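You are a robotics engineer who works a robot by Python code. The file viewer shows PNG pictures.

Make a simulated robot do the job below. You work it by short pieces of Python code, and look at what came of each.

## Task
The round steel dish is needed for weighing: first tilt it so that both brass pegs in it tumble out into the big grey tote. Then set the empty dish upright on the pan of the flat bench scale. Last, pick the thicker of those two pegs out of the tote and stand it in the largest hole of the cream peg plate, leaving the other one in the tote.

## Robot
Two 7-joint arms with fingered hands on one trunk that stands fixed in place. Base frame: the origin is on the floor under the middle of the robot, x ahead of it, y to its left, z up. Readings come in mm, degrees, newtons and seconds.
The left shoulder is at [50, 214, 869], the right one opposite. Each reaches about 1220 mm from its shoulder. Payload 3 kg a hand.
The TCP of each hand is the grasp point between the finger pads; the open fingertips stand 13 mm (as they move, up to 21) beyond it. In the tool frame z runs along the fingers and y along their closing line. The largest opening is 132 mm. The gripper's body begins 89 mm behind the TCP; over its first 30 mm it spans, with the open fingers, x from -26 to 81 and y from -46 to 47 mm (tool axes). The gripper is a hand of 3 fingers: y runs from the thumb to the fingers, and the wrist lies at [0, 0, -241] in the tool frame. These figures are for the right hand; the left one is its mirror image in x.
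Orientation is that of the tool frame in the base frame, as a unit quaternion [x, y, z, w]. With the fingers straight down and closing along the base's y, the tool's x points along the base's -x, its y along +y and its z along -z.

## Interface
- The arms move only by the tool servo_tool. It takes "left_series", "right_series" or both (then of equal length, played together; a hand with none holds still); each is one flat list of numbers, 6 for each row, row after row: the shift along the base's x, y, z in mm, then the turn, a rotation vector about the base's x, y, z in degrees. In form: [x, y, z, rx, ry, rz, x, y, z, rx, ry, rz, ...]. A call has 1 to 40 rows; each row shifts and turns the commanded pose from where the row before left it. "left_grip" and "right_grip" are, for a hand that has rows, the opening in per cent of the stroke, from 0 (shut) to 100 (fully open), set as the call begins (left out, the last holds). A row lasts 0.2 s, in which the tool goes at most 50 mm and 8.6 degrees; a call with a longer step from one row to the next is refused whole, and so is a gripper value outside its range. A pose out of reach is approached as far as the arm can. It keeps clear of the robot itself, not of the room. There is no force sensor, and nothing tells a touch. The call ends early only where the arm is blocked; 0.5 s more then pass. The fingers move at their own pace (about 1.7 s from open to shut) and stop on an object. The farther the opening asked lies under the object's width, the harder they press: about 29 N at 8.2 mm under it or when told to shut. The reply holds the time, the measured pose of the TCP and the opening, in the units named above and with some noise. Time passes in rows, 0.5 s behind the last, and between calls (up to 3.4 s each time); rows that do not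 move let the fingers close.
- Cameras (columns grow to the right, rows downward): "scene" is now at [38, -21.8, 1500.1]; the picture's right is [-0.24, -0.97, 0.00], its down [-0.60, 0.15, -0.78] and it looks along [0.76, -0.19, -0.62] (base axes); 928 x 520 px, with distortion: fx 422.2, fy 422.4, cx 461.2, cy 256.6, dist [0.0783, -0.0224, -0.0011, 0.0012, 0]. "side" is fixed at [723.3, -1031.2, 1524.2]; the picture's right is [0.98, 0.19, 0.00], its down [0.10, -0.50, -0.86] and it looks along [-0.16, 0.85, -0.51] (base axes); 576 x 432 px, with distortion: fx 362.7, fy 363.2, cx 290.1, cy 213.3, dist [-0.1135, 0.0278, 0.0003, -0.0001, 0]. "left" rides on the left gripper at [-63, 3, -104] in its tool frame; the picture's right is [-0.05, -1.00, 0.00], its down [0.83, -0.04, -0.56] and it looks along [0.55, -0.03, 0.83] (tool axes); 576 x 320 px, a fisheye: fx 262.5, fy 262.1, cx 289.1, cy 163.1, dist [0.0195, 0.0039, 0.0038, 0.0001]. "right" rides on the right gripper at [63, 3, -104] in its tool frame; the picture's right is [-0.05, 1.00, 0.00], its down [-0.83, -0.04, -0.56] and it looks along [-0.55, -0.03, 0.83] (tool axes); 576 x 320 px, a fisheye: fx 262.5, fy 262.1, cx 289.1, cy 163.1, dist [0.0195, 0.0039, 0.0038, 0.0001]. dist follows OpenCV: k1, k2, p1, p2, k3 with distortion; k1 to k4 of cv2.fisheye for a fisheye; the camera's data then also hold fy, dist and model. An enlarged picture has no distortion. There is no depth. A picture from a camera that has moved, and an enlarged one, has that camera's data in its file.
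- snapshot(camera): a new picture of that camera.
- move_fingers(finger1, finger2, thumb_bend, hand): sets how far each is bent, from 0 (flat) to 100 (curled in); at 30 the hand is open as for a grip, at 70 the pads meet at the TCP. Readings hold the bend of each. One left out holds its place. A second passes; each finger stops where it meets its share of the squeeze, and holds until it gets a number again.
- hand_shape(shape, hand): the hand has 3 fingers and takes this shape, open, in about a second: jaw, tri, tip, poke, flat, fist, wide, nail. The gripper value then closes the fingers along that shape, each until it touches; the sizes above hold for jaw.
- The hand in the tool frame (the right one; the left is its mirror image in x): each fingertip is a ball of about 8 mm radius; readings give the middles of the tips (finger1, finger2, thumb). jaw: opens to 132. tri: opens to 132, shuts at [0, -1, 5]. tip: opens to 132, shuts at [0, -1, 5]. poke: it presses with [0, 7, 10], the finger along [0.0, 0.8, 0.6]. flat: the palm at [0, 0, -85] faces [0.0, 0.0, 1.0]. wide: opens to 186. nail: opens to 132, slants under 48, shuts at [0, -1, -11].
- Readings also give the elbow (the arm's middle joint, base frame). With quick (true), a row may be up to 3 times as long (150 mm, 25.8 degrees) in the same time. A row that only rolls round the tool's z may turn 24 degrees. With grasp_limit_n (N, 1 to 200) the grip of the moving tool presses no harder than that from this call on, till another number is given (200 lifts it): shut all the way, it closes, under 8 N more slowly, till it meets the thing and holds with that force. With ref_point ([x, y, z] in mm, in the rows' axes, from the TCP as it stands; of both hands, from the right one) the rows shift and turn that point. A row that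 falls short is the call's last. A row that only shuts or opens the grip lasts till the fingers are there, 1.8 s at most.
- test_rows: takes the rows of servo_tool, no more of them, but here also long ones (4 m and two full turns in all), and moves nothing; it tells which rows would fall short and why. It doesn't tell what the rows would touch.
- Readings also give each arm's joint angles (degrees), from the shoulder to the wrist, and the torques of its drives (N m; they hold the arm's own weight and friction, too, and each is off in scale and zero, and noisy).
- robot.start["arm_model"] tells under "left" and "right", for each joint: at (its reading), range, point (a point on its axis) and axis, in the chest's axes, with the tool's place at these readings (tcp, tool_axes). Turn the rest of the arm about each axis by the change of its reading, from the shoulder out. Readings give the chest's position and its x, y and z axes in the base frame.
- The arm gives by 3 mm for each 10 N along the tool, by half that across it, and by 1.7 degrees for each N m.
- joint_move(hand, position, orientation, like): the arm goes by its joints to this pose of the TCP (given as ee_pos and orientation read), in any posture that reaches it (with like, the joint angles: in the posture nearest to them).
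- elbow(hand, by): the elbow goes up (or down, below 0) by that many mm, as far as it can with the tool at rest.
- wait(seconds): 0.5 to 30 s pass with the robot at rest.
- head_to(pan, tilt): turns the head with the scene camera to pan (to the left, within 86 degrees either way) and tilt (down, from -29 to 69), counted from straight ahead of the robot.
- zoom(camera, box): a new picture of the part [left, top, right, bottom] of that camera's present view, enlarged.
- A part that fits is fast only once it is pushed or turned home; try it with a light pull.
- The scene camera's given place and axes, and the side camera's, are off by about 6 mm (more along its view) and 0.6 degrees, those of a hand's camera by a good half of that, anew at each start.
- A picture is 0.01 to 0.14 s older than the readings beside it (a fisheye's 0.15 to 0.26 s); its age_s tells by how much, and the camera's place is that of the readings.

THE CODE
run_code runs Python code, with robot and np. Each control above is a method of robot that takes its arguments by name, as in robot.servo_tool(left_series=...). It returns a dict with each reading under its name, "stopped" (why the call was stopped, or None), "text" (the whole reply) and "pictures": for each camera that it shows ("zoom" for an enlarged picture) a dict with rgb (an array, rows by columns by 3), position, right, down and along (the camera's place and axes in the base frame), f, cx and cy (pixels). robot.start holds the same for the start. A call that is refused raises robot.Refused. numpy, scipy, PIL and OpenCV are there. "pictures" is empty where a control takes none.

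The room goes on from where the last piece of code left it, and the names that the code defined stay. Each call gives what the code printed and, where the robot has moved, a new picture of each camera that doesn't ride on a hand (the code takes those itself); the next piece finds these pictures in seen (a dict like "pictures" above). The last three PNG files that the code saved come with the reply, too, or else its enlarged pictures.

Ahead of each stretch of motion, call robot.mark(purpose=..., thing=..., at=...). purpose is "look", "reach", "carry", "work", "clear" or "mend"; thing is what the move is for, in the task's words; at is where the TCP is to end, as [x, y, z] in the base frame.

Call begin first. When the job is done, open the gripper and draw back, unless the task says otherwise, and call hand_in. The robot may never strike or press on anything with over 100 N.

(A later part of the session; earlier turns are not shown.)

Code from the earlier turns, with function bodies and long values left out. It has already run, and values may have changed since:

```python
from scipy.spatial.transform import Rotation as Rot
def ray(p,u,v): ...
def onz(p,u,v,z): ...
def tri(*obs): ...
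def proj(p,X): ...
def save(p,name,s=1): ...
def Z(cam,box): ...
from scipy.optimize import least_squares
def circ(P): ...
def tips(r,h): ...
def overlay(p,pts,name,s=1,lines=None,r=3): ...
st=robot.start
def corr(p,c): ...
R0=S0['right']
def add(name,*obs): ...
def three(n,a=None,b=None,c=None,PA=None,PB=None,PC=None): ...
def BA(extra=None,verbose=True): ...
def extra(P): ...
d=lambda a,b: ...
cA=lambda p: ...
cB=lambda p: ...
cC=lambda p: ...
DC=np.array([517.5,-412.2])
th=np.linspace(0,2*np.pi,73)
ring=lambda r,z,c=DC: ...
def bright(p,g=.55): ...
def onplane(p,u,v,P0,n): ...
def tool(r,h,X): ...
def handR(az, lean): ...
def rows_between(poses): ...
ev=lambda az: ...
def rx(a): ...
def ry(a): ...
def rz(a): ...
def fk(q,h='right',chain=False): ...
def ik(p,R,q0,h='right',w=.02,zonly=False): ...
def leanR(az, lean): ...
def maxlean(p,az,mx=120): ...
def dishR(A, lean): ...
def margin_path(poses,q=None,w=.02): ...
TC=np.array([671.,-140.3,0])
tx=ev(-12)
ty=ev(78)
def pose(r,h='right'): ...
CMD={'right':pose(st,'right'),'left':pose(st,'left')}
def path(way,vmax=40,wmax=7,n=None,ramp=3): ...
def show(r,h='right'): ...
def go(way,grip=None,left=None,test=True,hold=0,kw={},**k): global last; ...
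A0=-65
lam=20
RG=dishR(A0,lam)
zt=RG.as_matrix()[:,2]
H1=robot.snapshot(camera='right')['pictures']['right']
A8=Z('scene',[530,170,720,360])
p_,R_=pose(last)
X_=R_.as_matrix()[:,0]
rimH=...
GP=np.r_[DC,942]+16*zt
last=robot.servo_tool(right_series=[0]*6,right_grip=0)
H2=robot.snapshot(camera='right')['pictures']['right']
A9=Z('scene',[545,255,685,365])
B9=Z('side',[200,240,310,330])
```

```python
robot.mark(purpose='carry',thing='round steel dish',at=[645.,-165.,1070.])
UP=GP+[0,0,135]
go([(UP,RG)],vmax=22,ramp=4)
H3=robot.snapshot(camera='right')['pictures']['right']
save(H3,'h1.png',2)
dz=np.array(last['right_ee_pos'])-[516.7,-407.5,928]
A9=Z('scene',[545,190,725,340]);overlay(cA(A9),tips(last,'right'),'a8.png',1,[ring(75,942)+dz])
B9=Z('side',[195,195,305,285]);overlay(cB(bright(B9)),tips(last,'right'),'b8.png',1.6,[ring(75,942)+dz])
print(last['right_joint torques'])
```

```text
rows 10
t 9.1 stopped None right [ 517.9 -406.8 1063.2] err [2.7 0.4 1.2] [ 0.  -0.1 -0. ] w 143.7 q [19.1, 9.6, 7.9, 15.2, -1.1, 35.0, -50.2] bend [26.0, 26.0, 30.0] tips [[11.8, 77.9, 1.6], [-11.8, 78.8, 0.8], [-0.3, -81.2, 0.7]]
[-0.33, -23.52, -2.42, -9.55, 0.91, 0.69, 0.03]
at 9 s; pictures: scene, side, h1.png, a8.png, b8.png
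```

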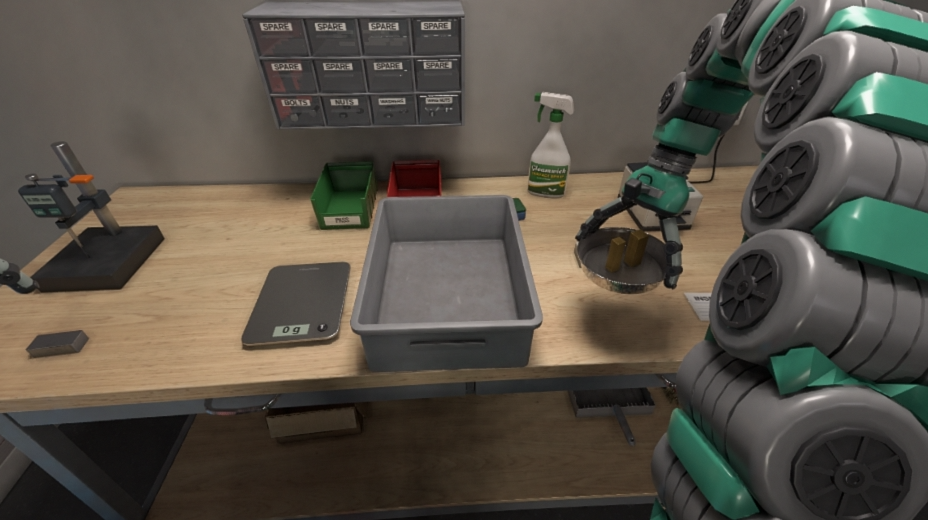

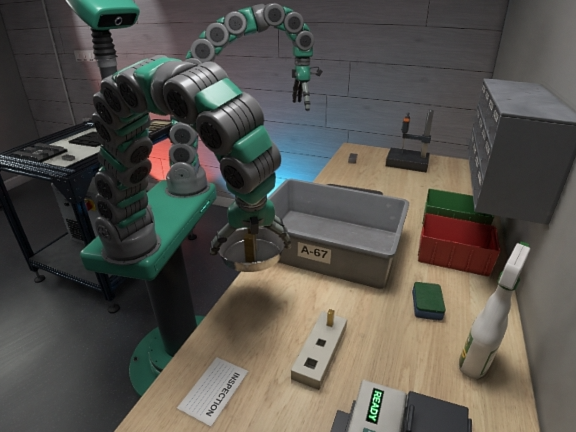

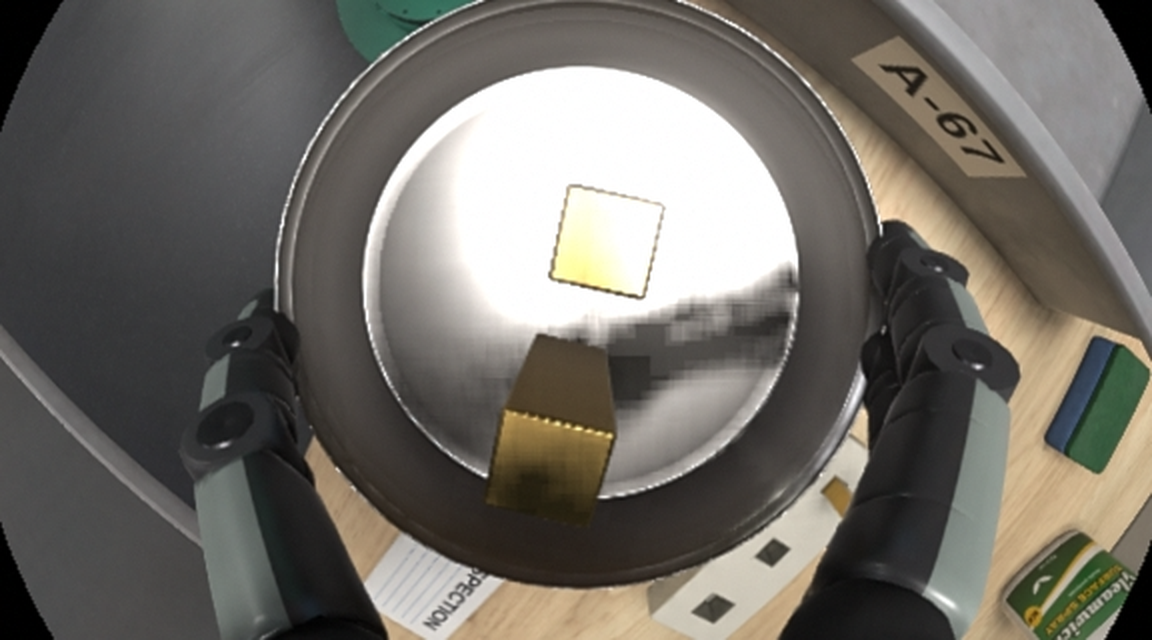

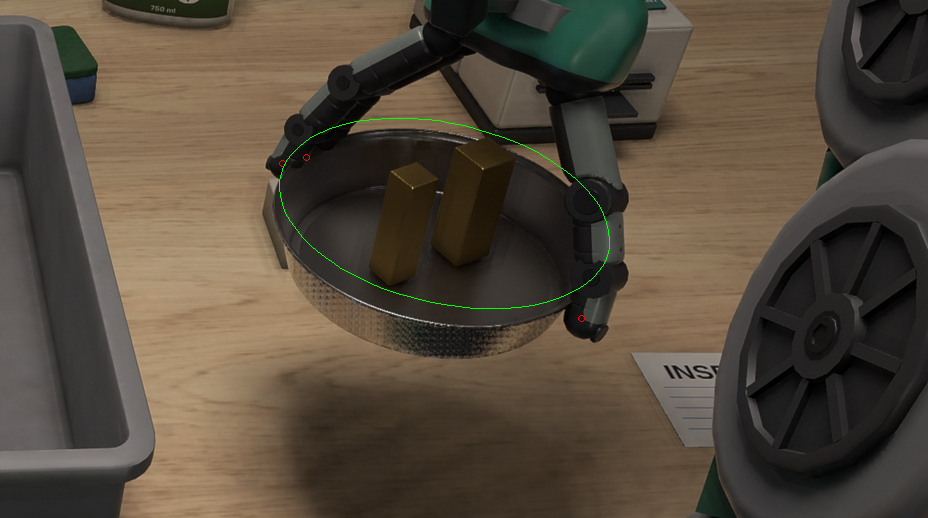

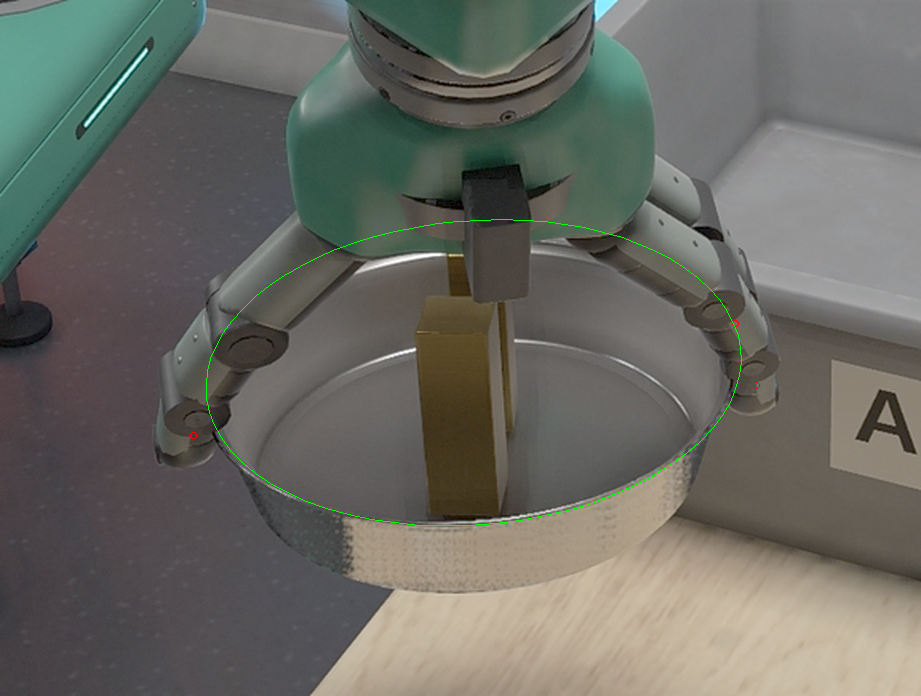

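```python
s=robot.snapshot(camera='right');H4=s['pictures']['right'];print(s['text'],H4['age_s'])
def fitring(obs,x0,radii):
    # obs: list of (pic,pts,ringindex); radii: list of (r,dz) below the rim
    def f(x):
        c=x[:3];n=np.array([x[3],x[4],1.]);n/=np.linalg.norm(n);n=x0[1].apply(n);r=[]
        for p,pts,k in obs:
            rad,dz=radii[k]
            for u,v in pts:
                X=onplane(p,u,v,c-dz*n,n);r.append(np.linalg.norm(X-(c-dz*n))-rad)
        return np.array(r)
    s=least_squares(f,np.r_[x0[0],0,0]);n=np.array([s.x[3],s.x[4],1.]);n/=np.linalg.norm(n)
    return s.x[:3],x0[1].apply(n),np.std(s.fun)
h=lambda L:[(u/2-.25,v/2-.25) for u,v in L]
rimH3=h([(276,280),(300,160),(370,65),(450,12),(720,22),(810,95),(870,200),(855,410),(790,505),(690,568),(580,587),(470,565),(380,510)])
flH3=h([(363,280),(400,160),(480,90),(580,66),(690,95),(770,175),(800,280),(770,390),(690,470),(610,497),(480,472),(400,400)])
rimH2=h([(267,290),(290,170),(365,65),(460,7),(700,7),(810,85),(875,185),(865,420),(800,515),(700,580),(580,601),(470,578),(375,520)])
flH2=h([(358,285),(395,165),(480,92),(580,67),(690,95),(775,175),(807,285),(778,395),(700,477),(620,506),(485,487),(395,408)])
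I=Rot.identity()
for P,a,b,c0 in ((H2,rimH2,flH2,[517,-412,942]),(H3,rimH3,flH3,[517,-412,1072])):
    c,n,e=fitring([(cC(P),a,0),(cC(P),b,1)],(np.array(c0,float),I),[(75,0),(64,27)])
    print(c,np.round(n,3).tolist(),e, c-np.array(P['position']))
d=np.abs(H4['rgb'].astype(float)-H3['rgb']).mean(2);print(d.mean(),d.max())
save(H4,'h1.png',2)
C9=Z('right',[380,90,520,230]);save(bright(C9),'c9.png');C10=Z('right',[70,120,200,250]);save(bright(C10),'c10.png')
```

```text
taken 0.164
[ 514.2 -410.5  939.8] [-0.055, -0.007, 0.998] 0.8602490422315133 [   4.9  -25.2 -106.9]
[ 513.6 -408.3 1069.7] [-0.079, -0.006, 0.997] 0.8204767087891556 [   2.4  -24.2 -111.4]
14.115847439236111 43.333333333333336
at 9 s; pictures: h1.png, c9.png, c10.png
```

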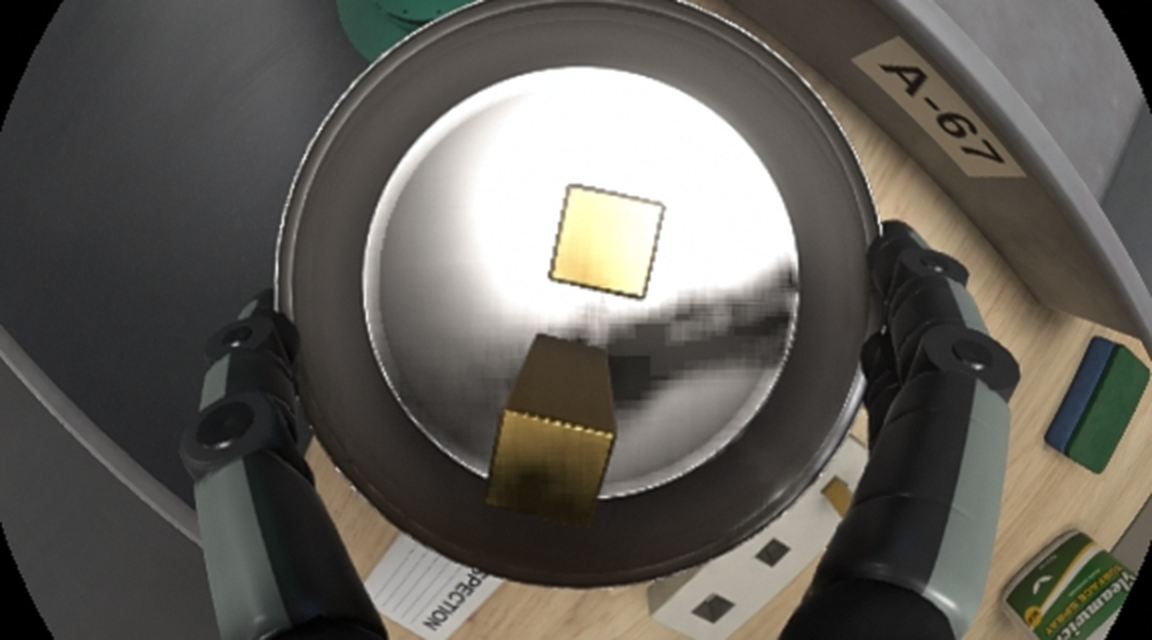

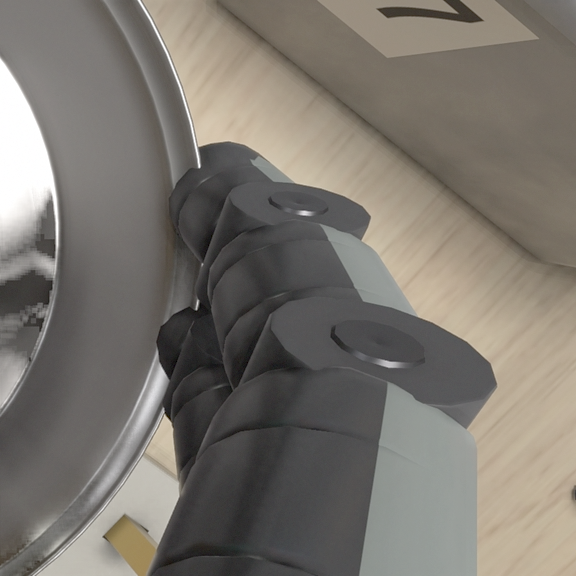

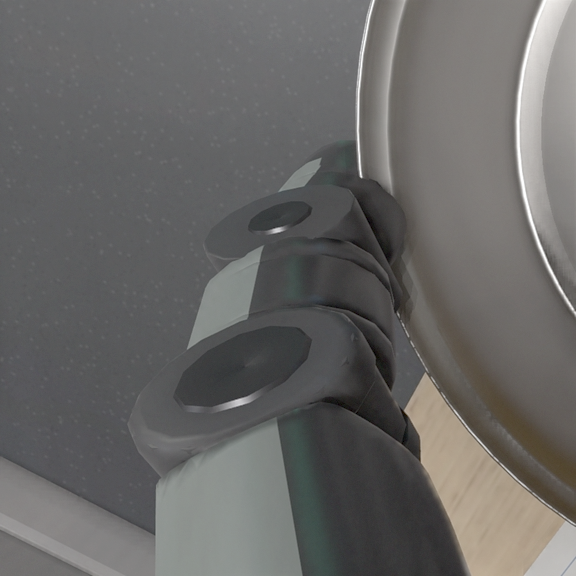

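```python
def tote_dist(X):
    # distance of points to the tote's walls (rim 133..146 x 186..199, top 1019.5) 
    X=np.atleast_2d(X);a=np.abs((X-TC)@tx);b=np.abs((X-TC)@ty);z=X[:,2]
    sh=np.clip((1019-z)/110,0,1)*5
    din=np.minimum(186-sh-a,133-sh-b);dout=np.hypot(np.maximum(a-199,0),np.maximum(b-146,0))
    dh=np.where(din>0,din,dout);return np.hypot(dh,np.maximum(z-1019.5,0))
HB=[([0,y,z],32) for y in(-18,18) for z in(-110,-135)]+[([0,0,-165],38),([0,0,-205],56),([0,0,-241],60),([64,3,-106],20),([55,3,-135],14),([-36,0,-90],12),([-36,0,-120],12)]
def body(p,R,ft):
    pts=[b[0] for b in HB];rad=[b[1] for b in HB]
    for t in ft:
        t=np.array(t);base=np.array([t[0],np.sign(t[1])*30,-88]);pip=(t+base)/2+[0,np.sign(t[1])*(10 if abs(t[1])>50 else 22),-8]
        for a,b in((t,pip),(pip,base)):
            for k in np.linspace(0,1,4): pts.append(a+(b-a)*k);rad.append(12)
    return p+R.apply(np.array(pts,float)),np.array(rad)
p_,R_=pose(last)
rc=p_+[-2,-4,8.5]
DISH_T=R_.inv().apply(np.vstack([ring(75,rc[2],rc)[::4],ring(68,rc[2]-28,rc)[::4],ring(55,rc[2]-41,rc)[::4]])-p_)
def check(ps,dish=True,q=None,every=2):
    q=np.array(last['right_joint angles']) if q is None else q
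    for i,(p,R) in enumerate(ps):
        q,a,b=ik(p,R,q)
        if i%every and i!=len(ps)-1: continue
        X,rad=body(p,R,last['right_fingertips']);ch=fk(q,chain=True)[2]
        s='%2d %s hand-tote %.0f arm-tote %.0f lowest %.0f'%(i,p,(tote_dist(X)-rad).min(),(tote_dist(ch[4:-1])-60).min(),(X[:,2]-rad).min())
        if dish:
            D=p+R.apply(DISH_T);s+=' dish-tote %.0f dish low %.0f'%(tote_dist(D).min(),D[:,2].min())
        print(s,q,round(a,1))
P=TC-10*tx-35*ty
tilt=lambda T,z,s=0:(P+[0,0,z]+s*ev(115),dishR(A0,lam-T))
WAY1=[(np.array([560,-315,1073.]),RG),(P+[-12,-22,1071],RG),tilt(12,1045,-3),tilt(35,1015,-5),tilt(60,1015,-5),tilt(80,1022),tilt(97,1052)]
ps=path([CMD['right']]+WAY1,vmax=35,wmax=4.2,ramp=4);print(len(ps));check(ps)
print(robot.test_rows(right_series=rows_between(ps))['text'])
```

```text
35
 0 [ 515.2 -407.2 1062. ] hand-tote 90 arm-tote 284 lowest 1045 dish-tote 87 dish low 1029 [ 19.2   9.5   7.9  15.3  -1.3  34.9 -50.2] 0.0
 2 [ 525.2 -384.  1065.9] hand-tote 71 arm-tote 272 lowest 1049 dish-tote 65 dish low 1033 [ 17.4   9.4   7.5  15.4   0.   34.8 -47.9] 0.0
 4 [ 551.3 -330.8 1072.5] hand-tote 43 arm-tote 249 lowest 1056 dish-tote 25 dish low 1040 [ 13.    9.6   6.5  15.1   3.2  34.7 -42.6] 0.0
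 6 [ 586.7 -272.5 1072.8] hand-tote 43 arm-tote 228 lowest 1056 dish-tote 21 dish low 1040 [  8.2  10.5   5.3  14.    6.8  34.8 -36.9] 0.0
 8 [ 626.  -216.7 1072. ] hand-tote 40 arm-tote 219 lowest 1055 dish-tote 20 dish low 1039 [  3.9  12.2   4.2  12.   10.3  35.4 -31.3] 0.0
10 [ 649.6 -183.1 1063.1] hand-tote 45 arm-tote 219 lowest 1047 dish-tote 30 dish low 1026 [  1.   12.7   2.5  11.6   9.6  34.2 -27.3] 0.0
12 [ 655.3 -175.2 1043.2] hand-tote 40 arm-tote 213 lowest 1029 dish-tote 28 dish low 1000 [ -0.5  11.8   0.3  13.5   5.8  31.1 -24.6] 0.0
14 [ 655.8 -175.8 1028.8] hand-tote 35 arm-tote 210 lowest 1015 dish-tote 24 dish low 980 [ -1.4  10.9  -2.   15.4   2.2  28.4 -21.5] 0.0
16 [ 656.  -176.7 1017.7] hand-tote 33 arm-tote 208 lowest 1002 dish-tote 22 dish low 964 [ -2.4  10.2  -4.7  17.1  -1.   26.  -17.4] 0.0
18 [ 656.1 -177.  1015. ] hand-tote 33 arm-tote 192 lowest 998 dish-tote 23 dish low 958 [ -3.5   9.7  -7.6  18.2  -4.1  24.4 -12.5] 0.0
20 [ 656.1 -177.  1015. ] hand-tote 32 arm-tote 170 lowest 996 dish-tote 27 dish low 955 [ -4.6   9.3 -10.7  19.1  -7.1  23.2  -7.1] 0.0
22 [ 656.1 -177.  1015. ] hand-tote 32 arm-tote 146 lowest 995 dish-tote 28 dish low 951 [ -5.6   9.1 -14.   19.9 -10.1  22.4  -1.3] 0.0
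24 [ 656.  -176.8 1015.1] hand-tote 33 arm-tote 119 lowest 994 dish-tote 31 dish low 949 [ -6.6   9.2 -17.3  20.5 -13.1  21.9   4.9] 0.0
26 [ 654.9 -174.6 1017.2] hand-tote 35 arm-tote 93 lowest 995 dish-tote 33 dish low 949 [ -7.5   9.4 -20.7  20.9 -16.   22.   11.1] 0.0
28 [ 654.  -172.5 1021.2] hand-tote 36 arm-tote 68 lowest 998 dish-tote 37 dish low 952 [ -8.2   9.9 -24.   21.  -19.1  22.5  17.1] 0.0
30 [ 653.9 -172.5 1030. ] hand-tote 37 arm-tote 46 lowest 993 dish-tote 38 dish low 959 [ -8.4  10.4 -26.8  21.  -22.4  23.4  22.2] 0.0
32 [ 653.9 -172.5 1044.7] hand-tote 27 arm-tote 32 lowest 993 dish-tote 40 dish low 972 [ -8.2  10.8 -29.   20.9 -25.7  24.5  25.8] 0.0
34 [ 653.9 -172.5 1052. ] hand-tote 23 arm-tote 27 lowest 993 dish-tote 41 dish low 980 [ -8.1  10.9 -29.8  20.8 -27.1  25.   27.1] 0.0
every row is in reach
right fingertips at the last pose, as now bent (base frame): [[725.0, -138.0, 1040.0], [728.0, -142.0, 1064.0], [582.0, -206.0, 1052.0]]
at 9 s; pictures: scene, side
```

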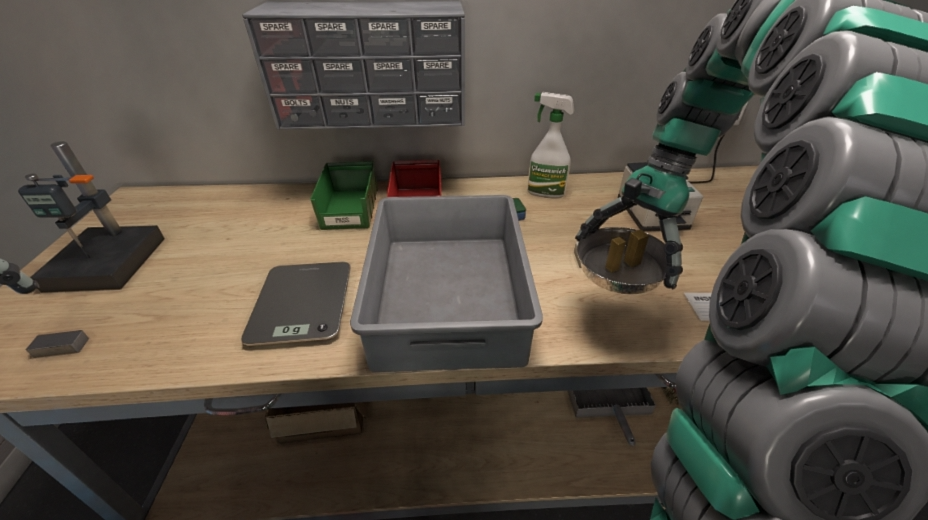

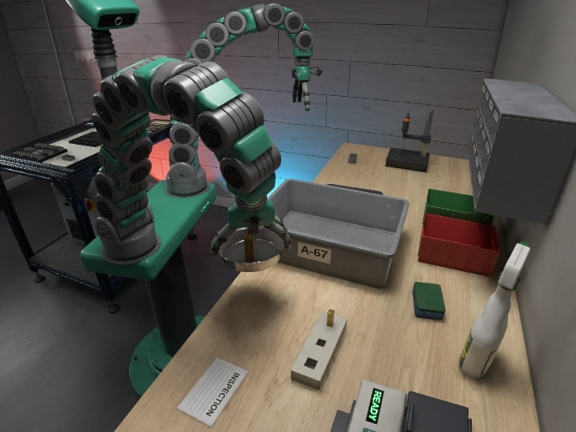

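```python
go([(np.array([560,-315,1073.]),RG),(P+[-12,-22,1071],RG),tilt(0,1058)],vmax=35,ramp=4)
if last['right_width']>140:
    robot.mark(purpose='work',thing='round steel dish',at=[float(x) for x in tilt(97,1052)[0]])
    go([tilt(14,1032,-2),tilt(35,1012,-3),tilt(60,1010,-3),tilt(80,1020),tilt(97,1052)],vmax=25,wmax=4.2,ramp=3)
H5=robot.snapshot(camera='right')['pictures']['right'];save(H5,'h1.png',2)
A9=Z('scene',[335,180,560,385]);save(bright(A9,.7),'a8.png')
B9=Z('side',[235,150,425,300]);save(bright(B9,.7),'b8.png',1.6)
```

```text
rows 11
t 11.8 stopped None right [ 655.1 -172.4 1059.4] err [1.2 0.1 1.4] [0.  0.1 0.1] w 138.6 q [2.7, 13.6, 2.2, 10.7, 14.5, 35.3, -27.6] bend [26.0, 26.0, 31.0] tips [[11.8, 77.9, 1.6], [-11.8, 78.8, 0.8], [-0.3, -81.2, 0.7]]
at 12 s; pictures: scene, side, h1.png, a8.png, b8.png
```

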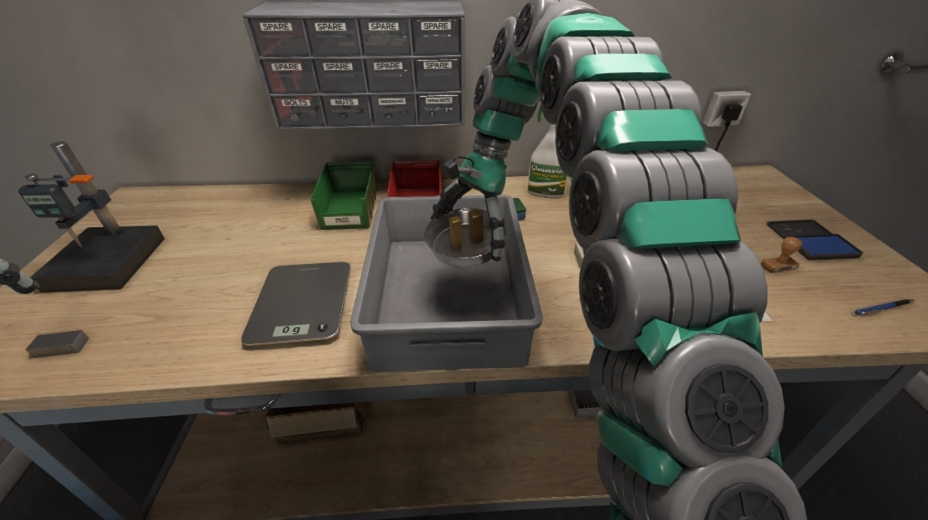

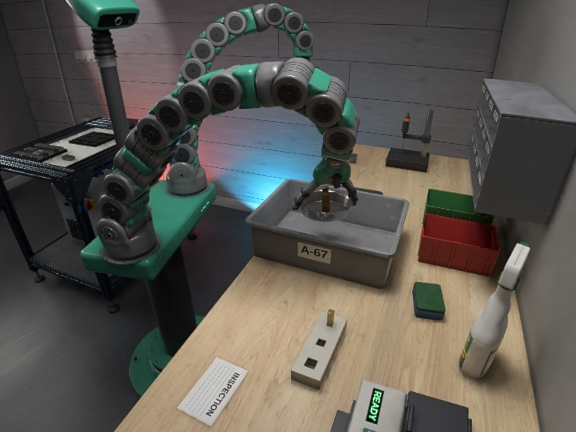

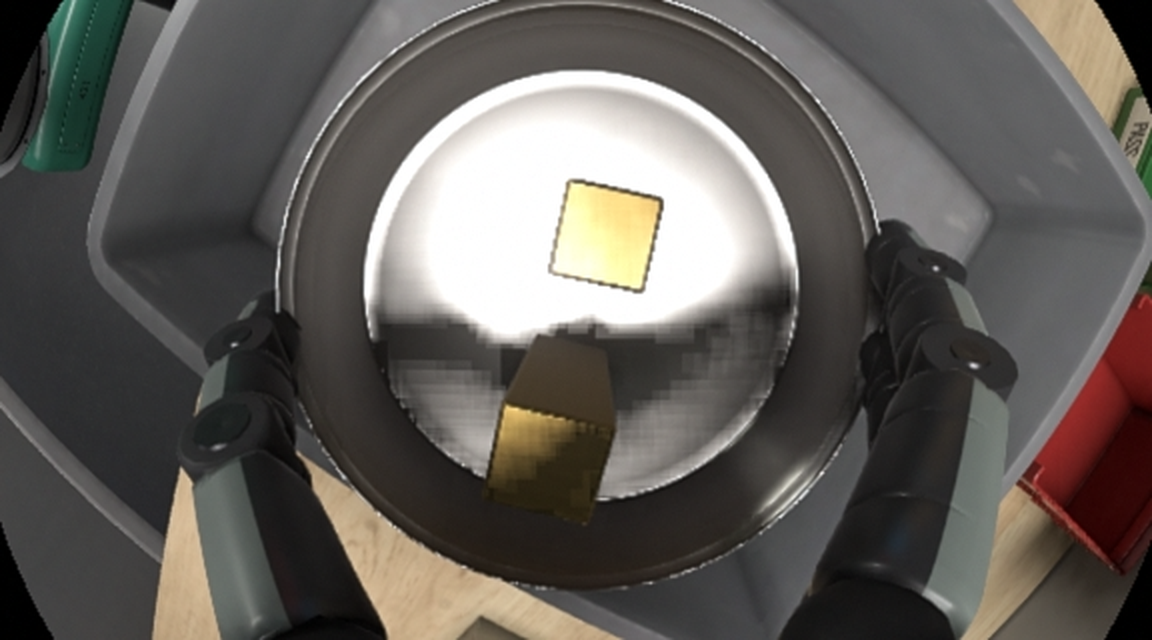

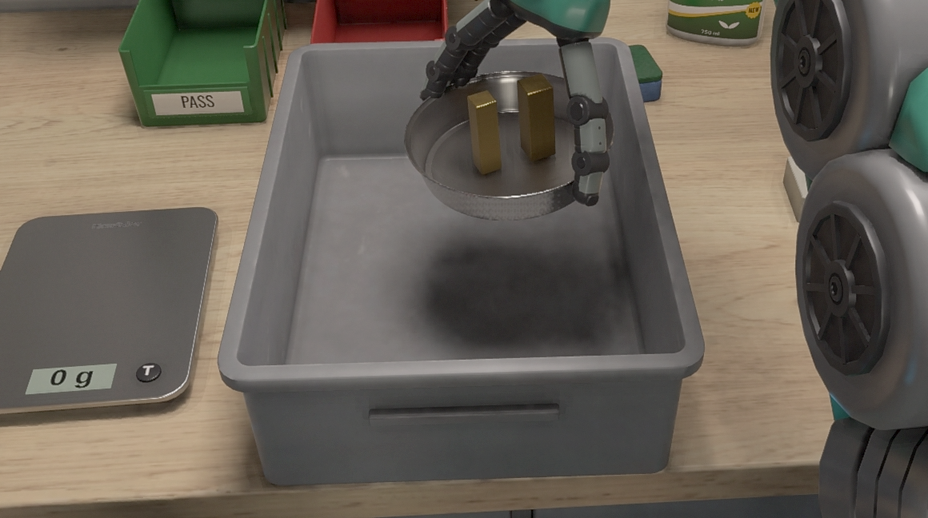

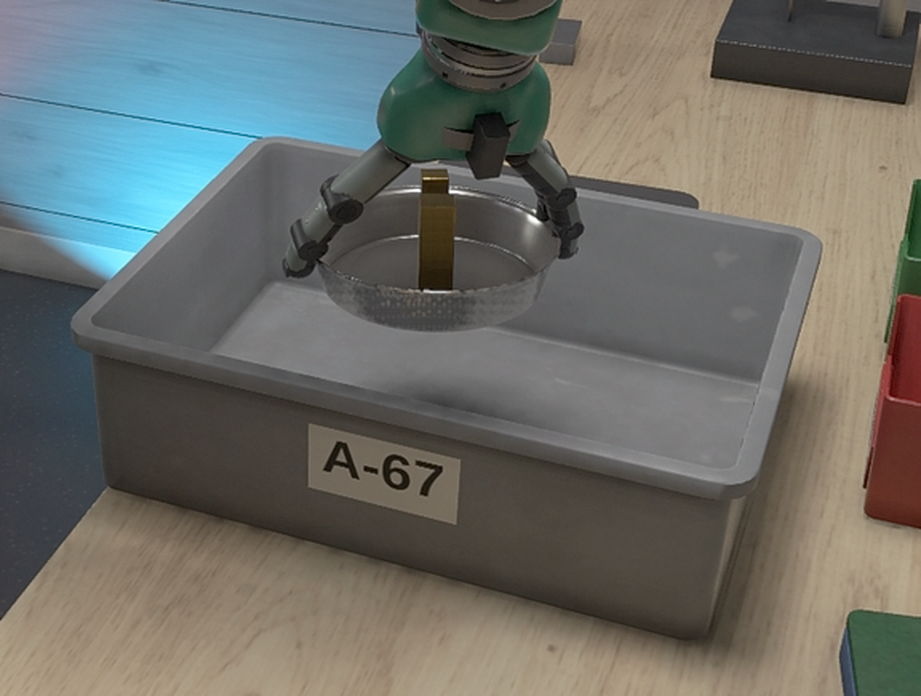

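```python
W=[tilt(3,1020,4),tilt(14,996,5),tilt(35,1002,3),tilt(60,1008,0),tilt(80,1020),tilt(97,1052)]
ps=path([CMD['right']]+W,vmax=25,wmax=4.2,ramp=3);check(ps,every=4)
robot.mark(purpose='work',thing='round steel dish',at=[float(x) for x in tilt(97,1052)[0]])
go(W,vmax=25,wmax=4.2,ramp=3)
H5=robot.snapshot(camera='right')['pictures']['right'];save(H5,'h1.png',2)
A9=Z('scene',[335,180,560,385]);save(bright(A9,.7),'a8.png')
B9=Z('side',[235,150,425,300]);save(bright(B9,.7),'b8.png',1.6)
```

```text
0 [ 653.9 -172.5 1058. ] hand-tote 50 arm-tote 207 lowest 1041 dish-tote 32 dish low 1025 [  2.7  13.6   2.2  10.8  14.4  35.3 -27.6] 0.0
 4 [ 651.9 -168.1 1001.9] hand-tote 40 arm-tote 169 lowest 987 dish-tote 24 dish low 962 [  1.2  12.3  -0.   14.9   9.8  29.4 -26.9] 0.0
 8 [ 652.2 -168.7  998.8] hand-tote 39 arm-tote 191 lowest 984 dish-tote 26 dish low 947 [ -1.   10.5  -5.   17.4   3.1  25.6 -19.2] 0.0
12 [ 653.1 -170.7 1003.7] hand-tote 38 arm-tote 167 lowest 986 dish-tote 29 dish low 945 [ -3.2   9.4 -11.   19.1  -3.2  23.1  -9.3] 0.0
16 [ 653.9 -172.5 1007.8] hand-tote 36 arm-tote 121 lowest 987 dish-tote 33 dish low 942 [ -5.3   9.1 -17.7  20.3  -9.3  21.8   2.4] 0.0
20 [ 653.9 -172.5 1016.7] hand-tote 36 arm-tote 72 lowest 994 dish-tote 36 dish low 949 [ -6.7   9.6 -24.3  20.8 -15.7  22.2  14.5] 0.0
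24 [ 653.9 -172.5 1042. ] hand-tote 28 arm-tote 34 lowest 992 dish-tote 39 dish low 970 [ -6.8  10.5 -29.9  20.6 -23.   24.3  24.2] 0.0
26 [ 653.9 -172.5 1052. ] hand-tote 23 arm-tote 27 lowest 993 dish-tote 41 dish low 980 [ -6.6  10.7 -31.   20.5 -25.1  25.   26. ] 0.0
rows 26
t 17.3 stopped None right [ 654.3 -173.3 1053.2] err [ 0.4 -0.8  1.2] [0.1 0.  0.2] w 138.1 q [-8.1, 10.8, -29.8, 20.8, -27.2, 24.9, 26.8] bend [27.0, 27.0, 31.0] tips [[11.6, 78.2, 3.0], [-12.6, 77.2, 1.3], [0.6, -80.2, 1.1]]
at 17 s; pictures: scene, side, h1.png, a8.png, b8.png
```

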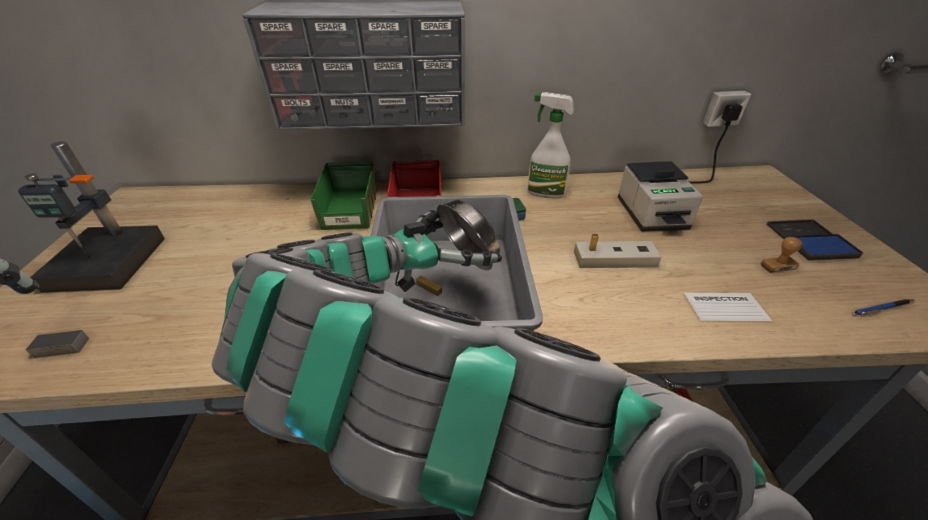

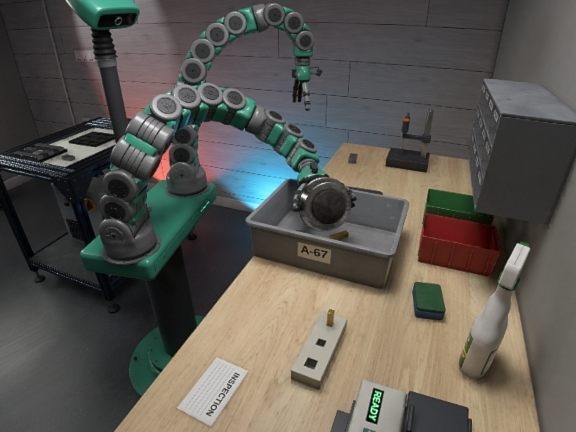

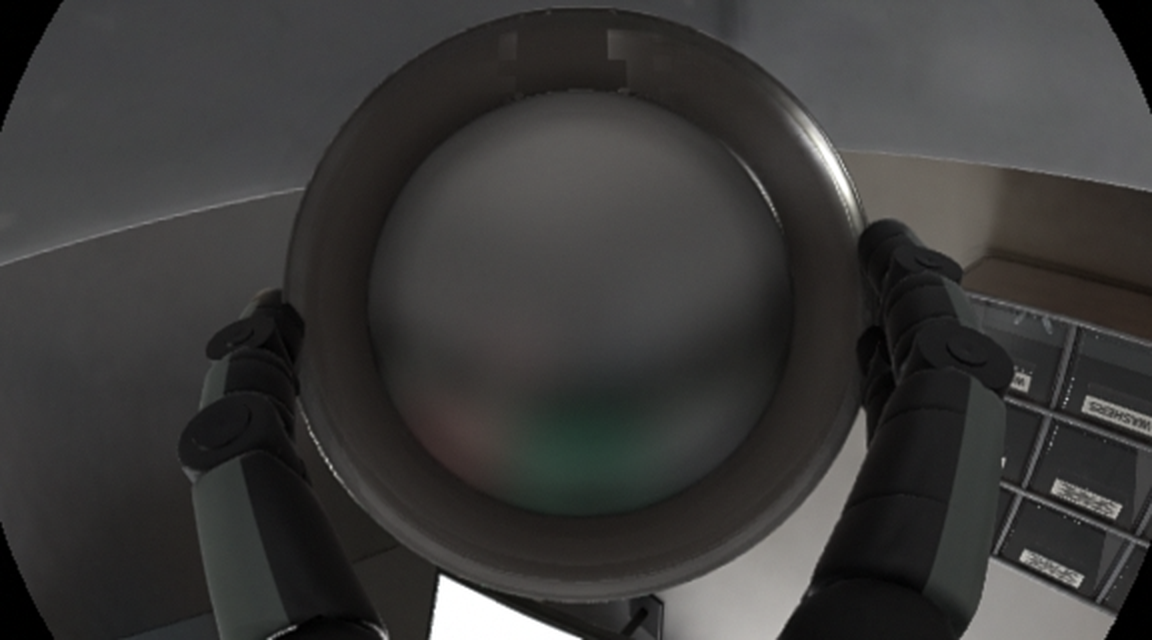

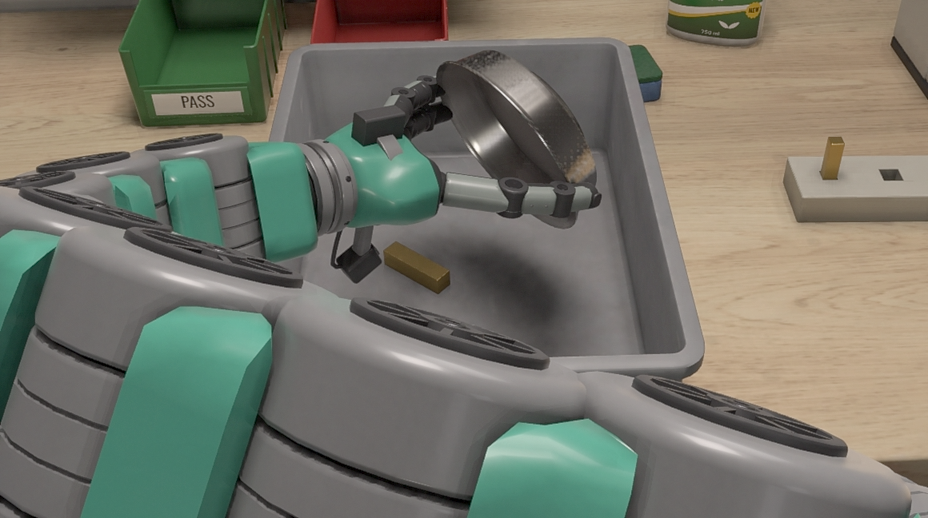

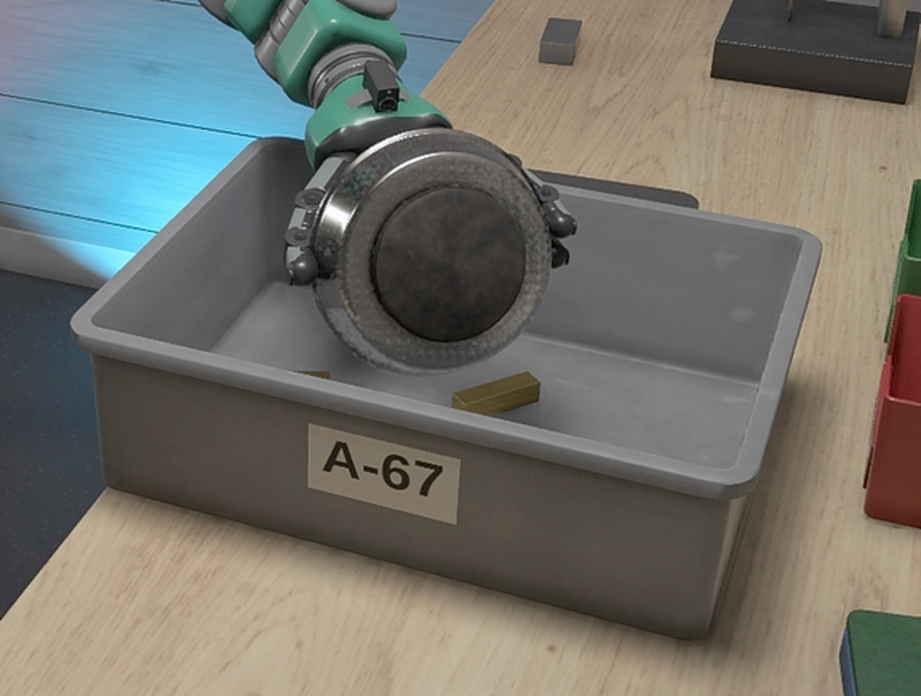

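```python
A10=Z('scene',[425,190,515,265]);B10=Z('side',[288,170,362,232])
save(bright(A10,.7),'a8.png');save(bright(B10,.7),'b8.png',1.6)
C9=Z('right',[390,90,500,220]);save(bright(C9),'c9.png')
```

```text
at 17 s; pictures: a8.png, b8.png, c9.png
```

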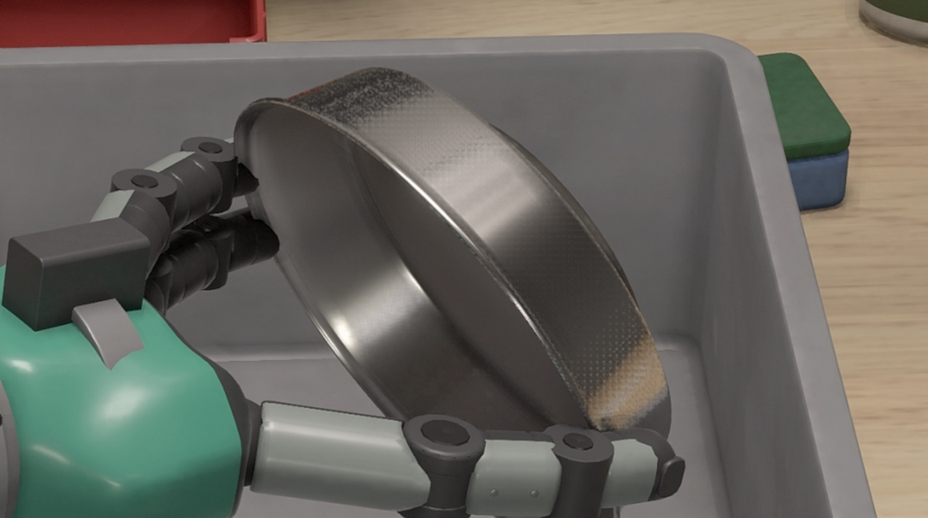

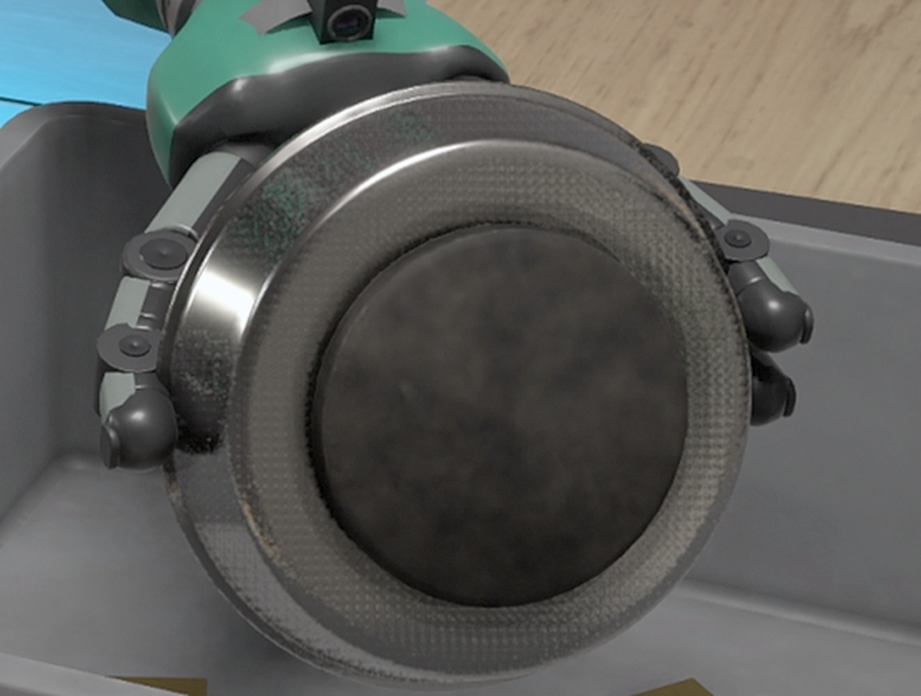

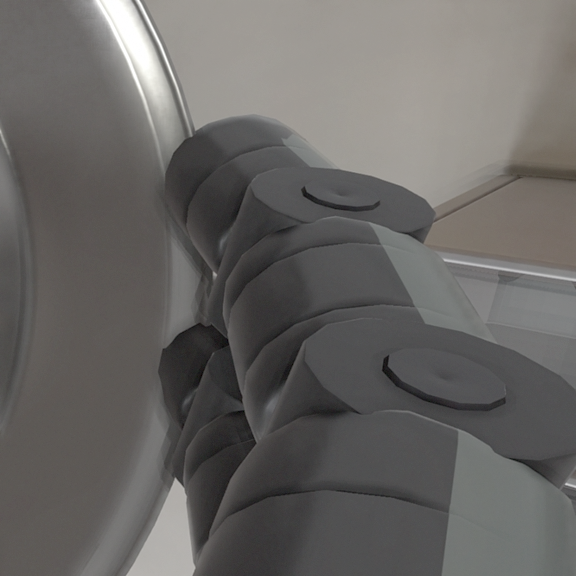

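```python
def fitring2(obs,c0,n0):
    n0=np.array(n0,float);n0/=np.linalg.norm(n0);u=np.cross(n0,[1,0.3,0.2]);u/=np.linalg.norm(u);v=np.cross(n0,u)
    t=np.linspace(0,2*np.pi,721)
    def geo(x):
        n=n0+x[3]*u+x[4]*v;n/=np.linalg.norm(n);a=np.cross(n,v);a/=np.linalg.norm(a);b=np.cross(n,a);return x[:3],n,a,b
    def f(x):
        c,n,a,b=geo(x);r=[]
        for p,pts,(rad,dz) in obs:
            X=c-dz*n+rad*(np.outer(np.cos(t),a)+np.outer(np.sin(t),b))
            for uu,vv in pts:
                o,d=ray(p,uu,vv);E=(X-o)-np.outer((X-o)@d,d);k=np.argmin((E**2).sum(1));k=min(max(k,1),719)
                T=E[k+1]-E[k-1];T/=np.linalg.norm(T);r.append(E[k]@np.cross(d,T))
        return np.array(r)
    s=least_squares(f,np.r_[c0,0,0],diff_step=None,x_scale=[1,1,1,.02,.02]);c,n,a,b=geo(s.x)
    return c,n,np.std(s.fun)
def ring3(c,n,rad,dz=0):
    a=np.cross(n,[1,.3,.2]);a/=np.linalg.norm(a);b=np.cross(n,a);return c-dz*n+rad*(np.outer(np.cos(th),a)+np.outer(np.sin(th),b))
p_,R_=pose(last)
oA=[(236,128),(250,103),(275,99),(340,124),(420,185),(500,270),(560,355),(590,405),(283,262),(330,342),(385,413)]
oB=[(u/1.6,v/1.6) for u,v in [(168,320),(215,215),(300,135),(400,90),(480,82),(580,108),(680,180),(735,280),(172,500),(240,610),(320,668)]]
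oH=h([(283,290),(310,180),(380,80),(480,22),(570,8),(680,25),(780,85),(850,190),(850,420),(790,510),(690,578),(580,601),(470,580),(370,515),(310,430)])
n0=Rot.from_rotvec(np.radians(112)*np.cross([0,0,1],ev(115))).apply([0,0,1])
c,n,e=fitring2([(cA(A10),oA,(75,0)),(cB(B10),oB,(75,0)),(cC(H5),oH,(75,0))],p_-8*R_.apply([0,0,1]),n0)
cT=R_.inv().apply(c-p_);nT=R_.inv().apply(n);print(c,e,'tool c',cT,'n',np.round(nT,3).tolist(),'lean',np.degrees(np.arctan2(nT[0],-nT[2])))
for t in last['right_fingertips']:
    d=np.array(t)-cT;print('tip below rim',-d@nT,'radial',np.linalg.norm(d-(d@nT)*nT))
L=[ring3(c,n,75),ring3(c,n,66,30),ring3(c,n,47,41)]
overlay(cA(bright(A10,.7)),tips(last,'right'),'a8.png',1,L);overlay(cB(bright(B10,.7)),tips(last,'right'),'b8.png',1.6,L);overlay(cC(bright(H5)),tips(last,'right'),'h1.png',2,L[:1])
```

```text
[ 652.8 -170.4 1050.9] 0.7294568017862205 tool c [ 3.  -0.1 -2.7] n [0.496, 0.016, -0.868] lean 29.76956244200622
tip below rim -0.6114045676563042 radial 78.94007646534969
tip below rim 9.943340420064436 radial 78.29586745896002
tip below rim 5.760024901876624 radial 80.05109068132167
at 17 s; pictures: a8.png, b8.png, h1.png
```

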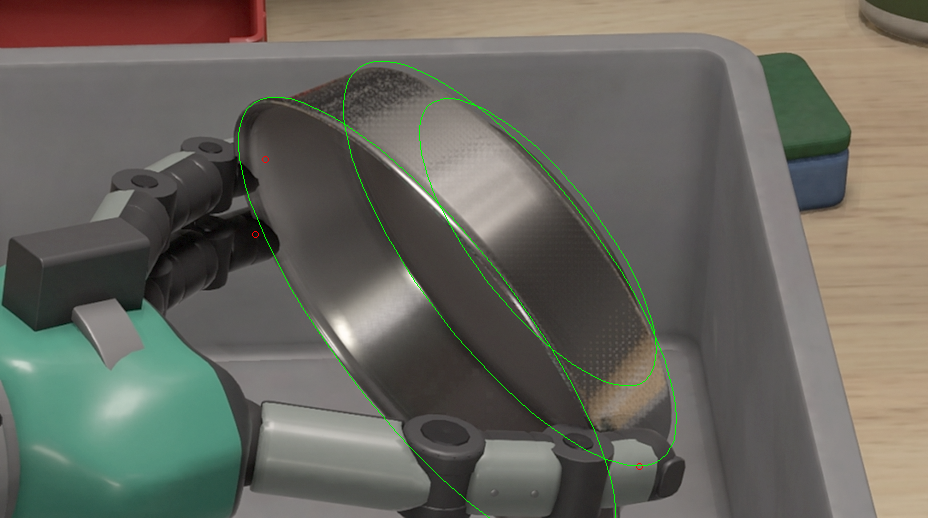

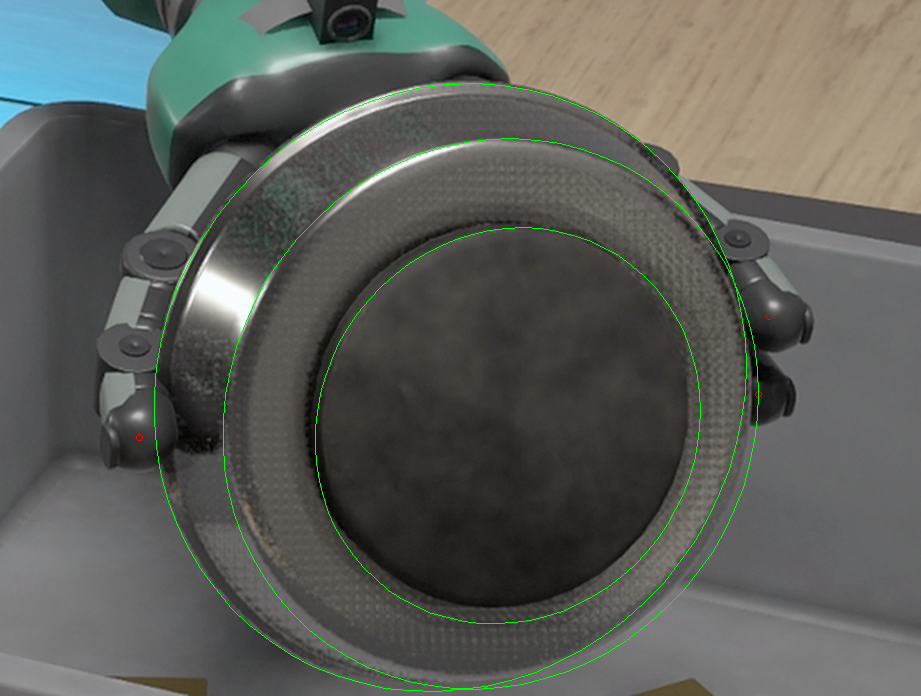

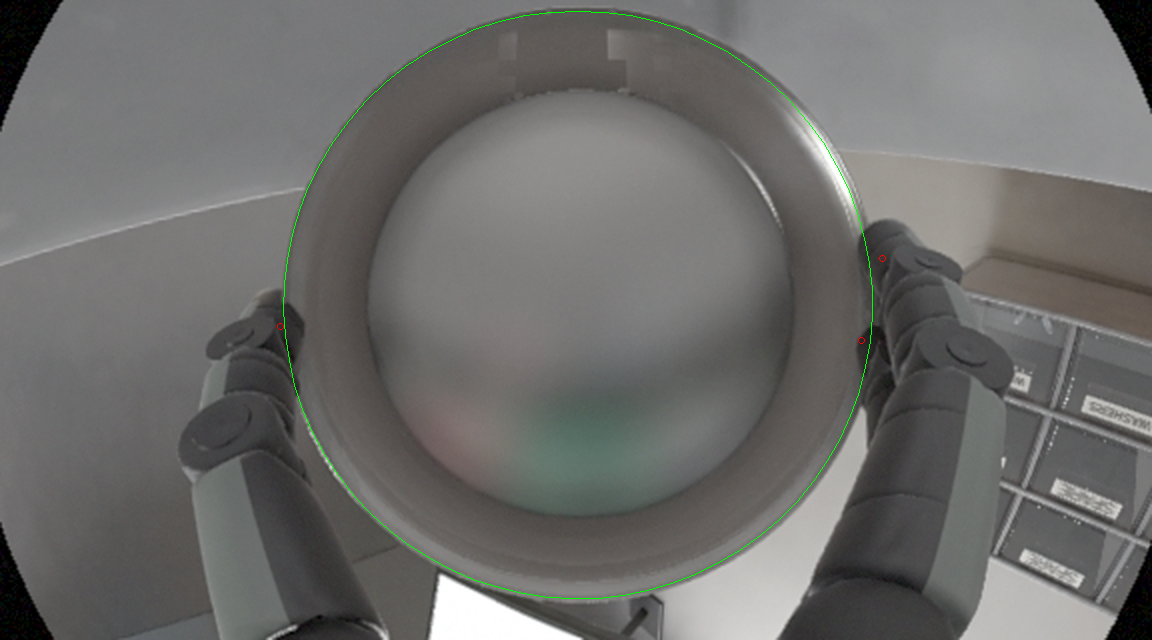

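```python
DISH_T=np.vstack([ring3(cT,nT,75)[::4],ring3(cT,nT,66,30)[::4],ring3(cT,nT,46,41)[::4]])
SC=np.array([721.,145.,0])
RS=dishR(-152,30)
def tcp_for(footxyz,R): return np.array(footxyz)+[0,0,41]-R.apply(cT)
SP=tcp_for(SC+[0,0,919.3],RS)-[1,0,1];print(SP)
W=[(np.array([658,-158,1078.]),dishR(-76,-45)),(np.array([668,-105,1095.]),dishR(-100,-5)),(np.array([688,0,1090.]),dishR(-130,23)),(np.array([710,105,1068.]),dishR(-148,30)),(SP+[0,-2,55],RS),(SP+[0,0,18],RS)]
ps=path([CMD['right']]+W,vmax=32,wmax=6.5,ramp=4);print(len(ps));check(ps)
print(robot.test_rows(right_series=rows_between(ps))['text'])
```

```text
[718.9 144.4 955.5]
30
 0 [ 653.9 -172.5 1052. ] hand-tote 23 arm-tote 27 lowest 993 dish-tote 37 dish low 978 [ -8.1  10.9 -29.8  20.8 -27.1  25.   27.1] 0.0
 2 [ 654.4 -171.6 1056.4] hand-tote 39 arm-tote 50 lowest 1007 dish-tote 41 dish low 982 [ -7.8  10.7 -27.8  20.1 -25.7  25.4  24.1] 0.0
 4 [ 655.5 -167.7 1066.1] hand-tote 49 arm-tote 100 lowest 1040 dish-tote 53 dish low 990 [ -6.9  10.5 -23.2  18.3 -22.5  26.9  17.8] 0.0
 6 [ 657.2 -161.1 1075.1] hand-tote 68 arm-tote 151 lowest 1053 dish-tote 68 dish low 1001 [ -6.1  10.9 -18.3  15.8 -18.9  29.3  12.1] 0.0
 8 [ 659.2 -152.6 1081.9] hand-tote 93 arm-tote 191 lowest 1062 dish-tote 83 dish low 1010 [ -5.5  11.6 -14.1  13.4 -15.   31.6  10.9] 0.0
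10 [ 661.5 -140.5 1088.2] hand-tote 107 arm-tote 224 lowest 1071 dish-tote 89 dish low 1018 [ -5.3  12.2 -10.6  11.3 -10.5  33.6  13. ] 0.0
12 [ 664.4 -124.7 1093. ] hand-tote 107 arm-tote 249 lowest 1077 dish-tote 67 dish low 1027 [-5.3 12.8 -7.3  9.7 -4.9 35.  16.5] 0.0
14 [ 667.8 -105.9 1095. ] hand-tote 100 arm-tote 260 lowest 1079 dish-tote 50 dish low 1035 [-5.4 13.1 -4.4  9.   1.7 35.4 21.1] 0.0
16 [ 672.4  -81.8 1094.5] hand-tote 85 arm-tote 268 lowest 1079 dish-tote 35 dish low 1040 [-5.7 12.  -3.1 10.8  7.3 32.5 29.5] 0.0
18 [ 678.4  -49.7 1093.1] hand-tote 61 arm-tote 262 lowest 1078 dish-tote 26 dish low 1044 [-6.6 10.7 -2.4 13.2 12.6 28.7 37.6] 0.0
20 [ 685.9  -10.7 1090.7] hand-tote 60 arm-tote 247 lowest 1074 dish-tote 29 dish low 1047 [-8.1  9.6 -2.1 15.8 17.9 24.2 45.3] 0.0
22 [ 697.1   44.9 1084.4] hand-tote 47 arm-tote 223 lowest 1066 dish-tote 28 dish low 1044 [-11.    9.2  -4.3  17.1  21.1  20.3  57.8] 0.0
24 [ 709.7  103.9 1068.6] hand-tote 45 arm-tote 199 lowest 1049 dish-tote 43 dish low 1031 [-13.5   9.8  -8.   17.3  22.3  17.2  73.4] 0.0
26 [ 718.6  140.4 1020.2] hand-tote 59 arm-tote 158 lowest 1001 dish-tote 65 dish low 982 [-14.8  11.3 -10.4  17.2  22.   15.4  81.6] 0.0
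28 [718.9 144.2 981.3] hand-tote 58 arm-tote 123 lowest 962 dish-tote 68 dish low 943 [-15.4  11.9 -10.9  18.3  23.3  13.5  81.3] 0.0
29 [718.9 144.4 973.5] hand-tote 58 arm-tote 115 lowest 954 dish-tote 68 dish low 936 [-15.6  12.  -10.9  18.5  23.6  13.1  81. ] 0.0
every row is in reach
right fingertips at the last pose, as now bent (base frame): [[767.0, 81.0, 978.0], [748.0, 71.0, 967.0], [683.0, 216.0, 973.0]]
at 17 s; pictures: scene, side
```

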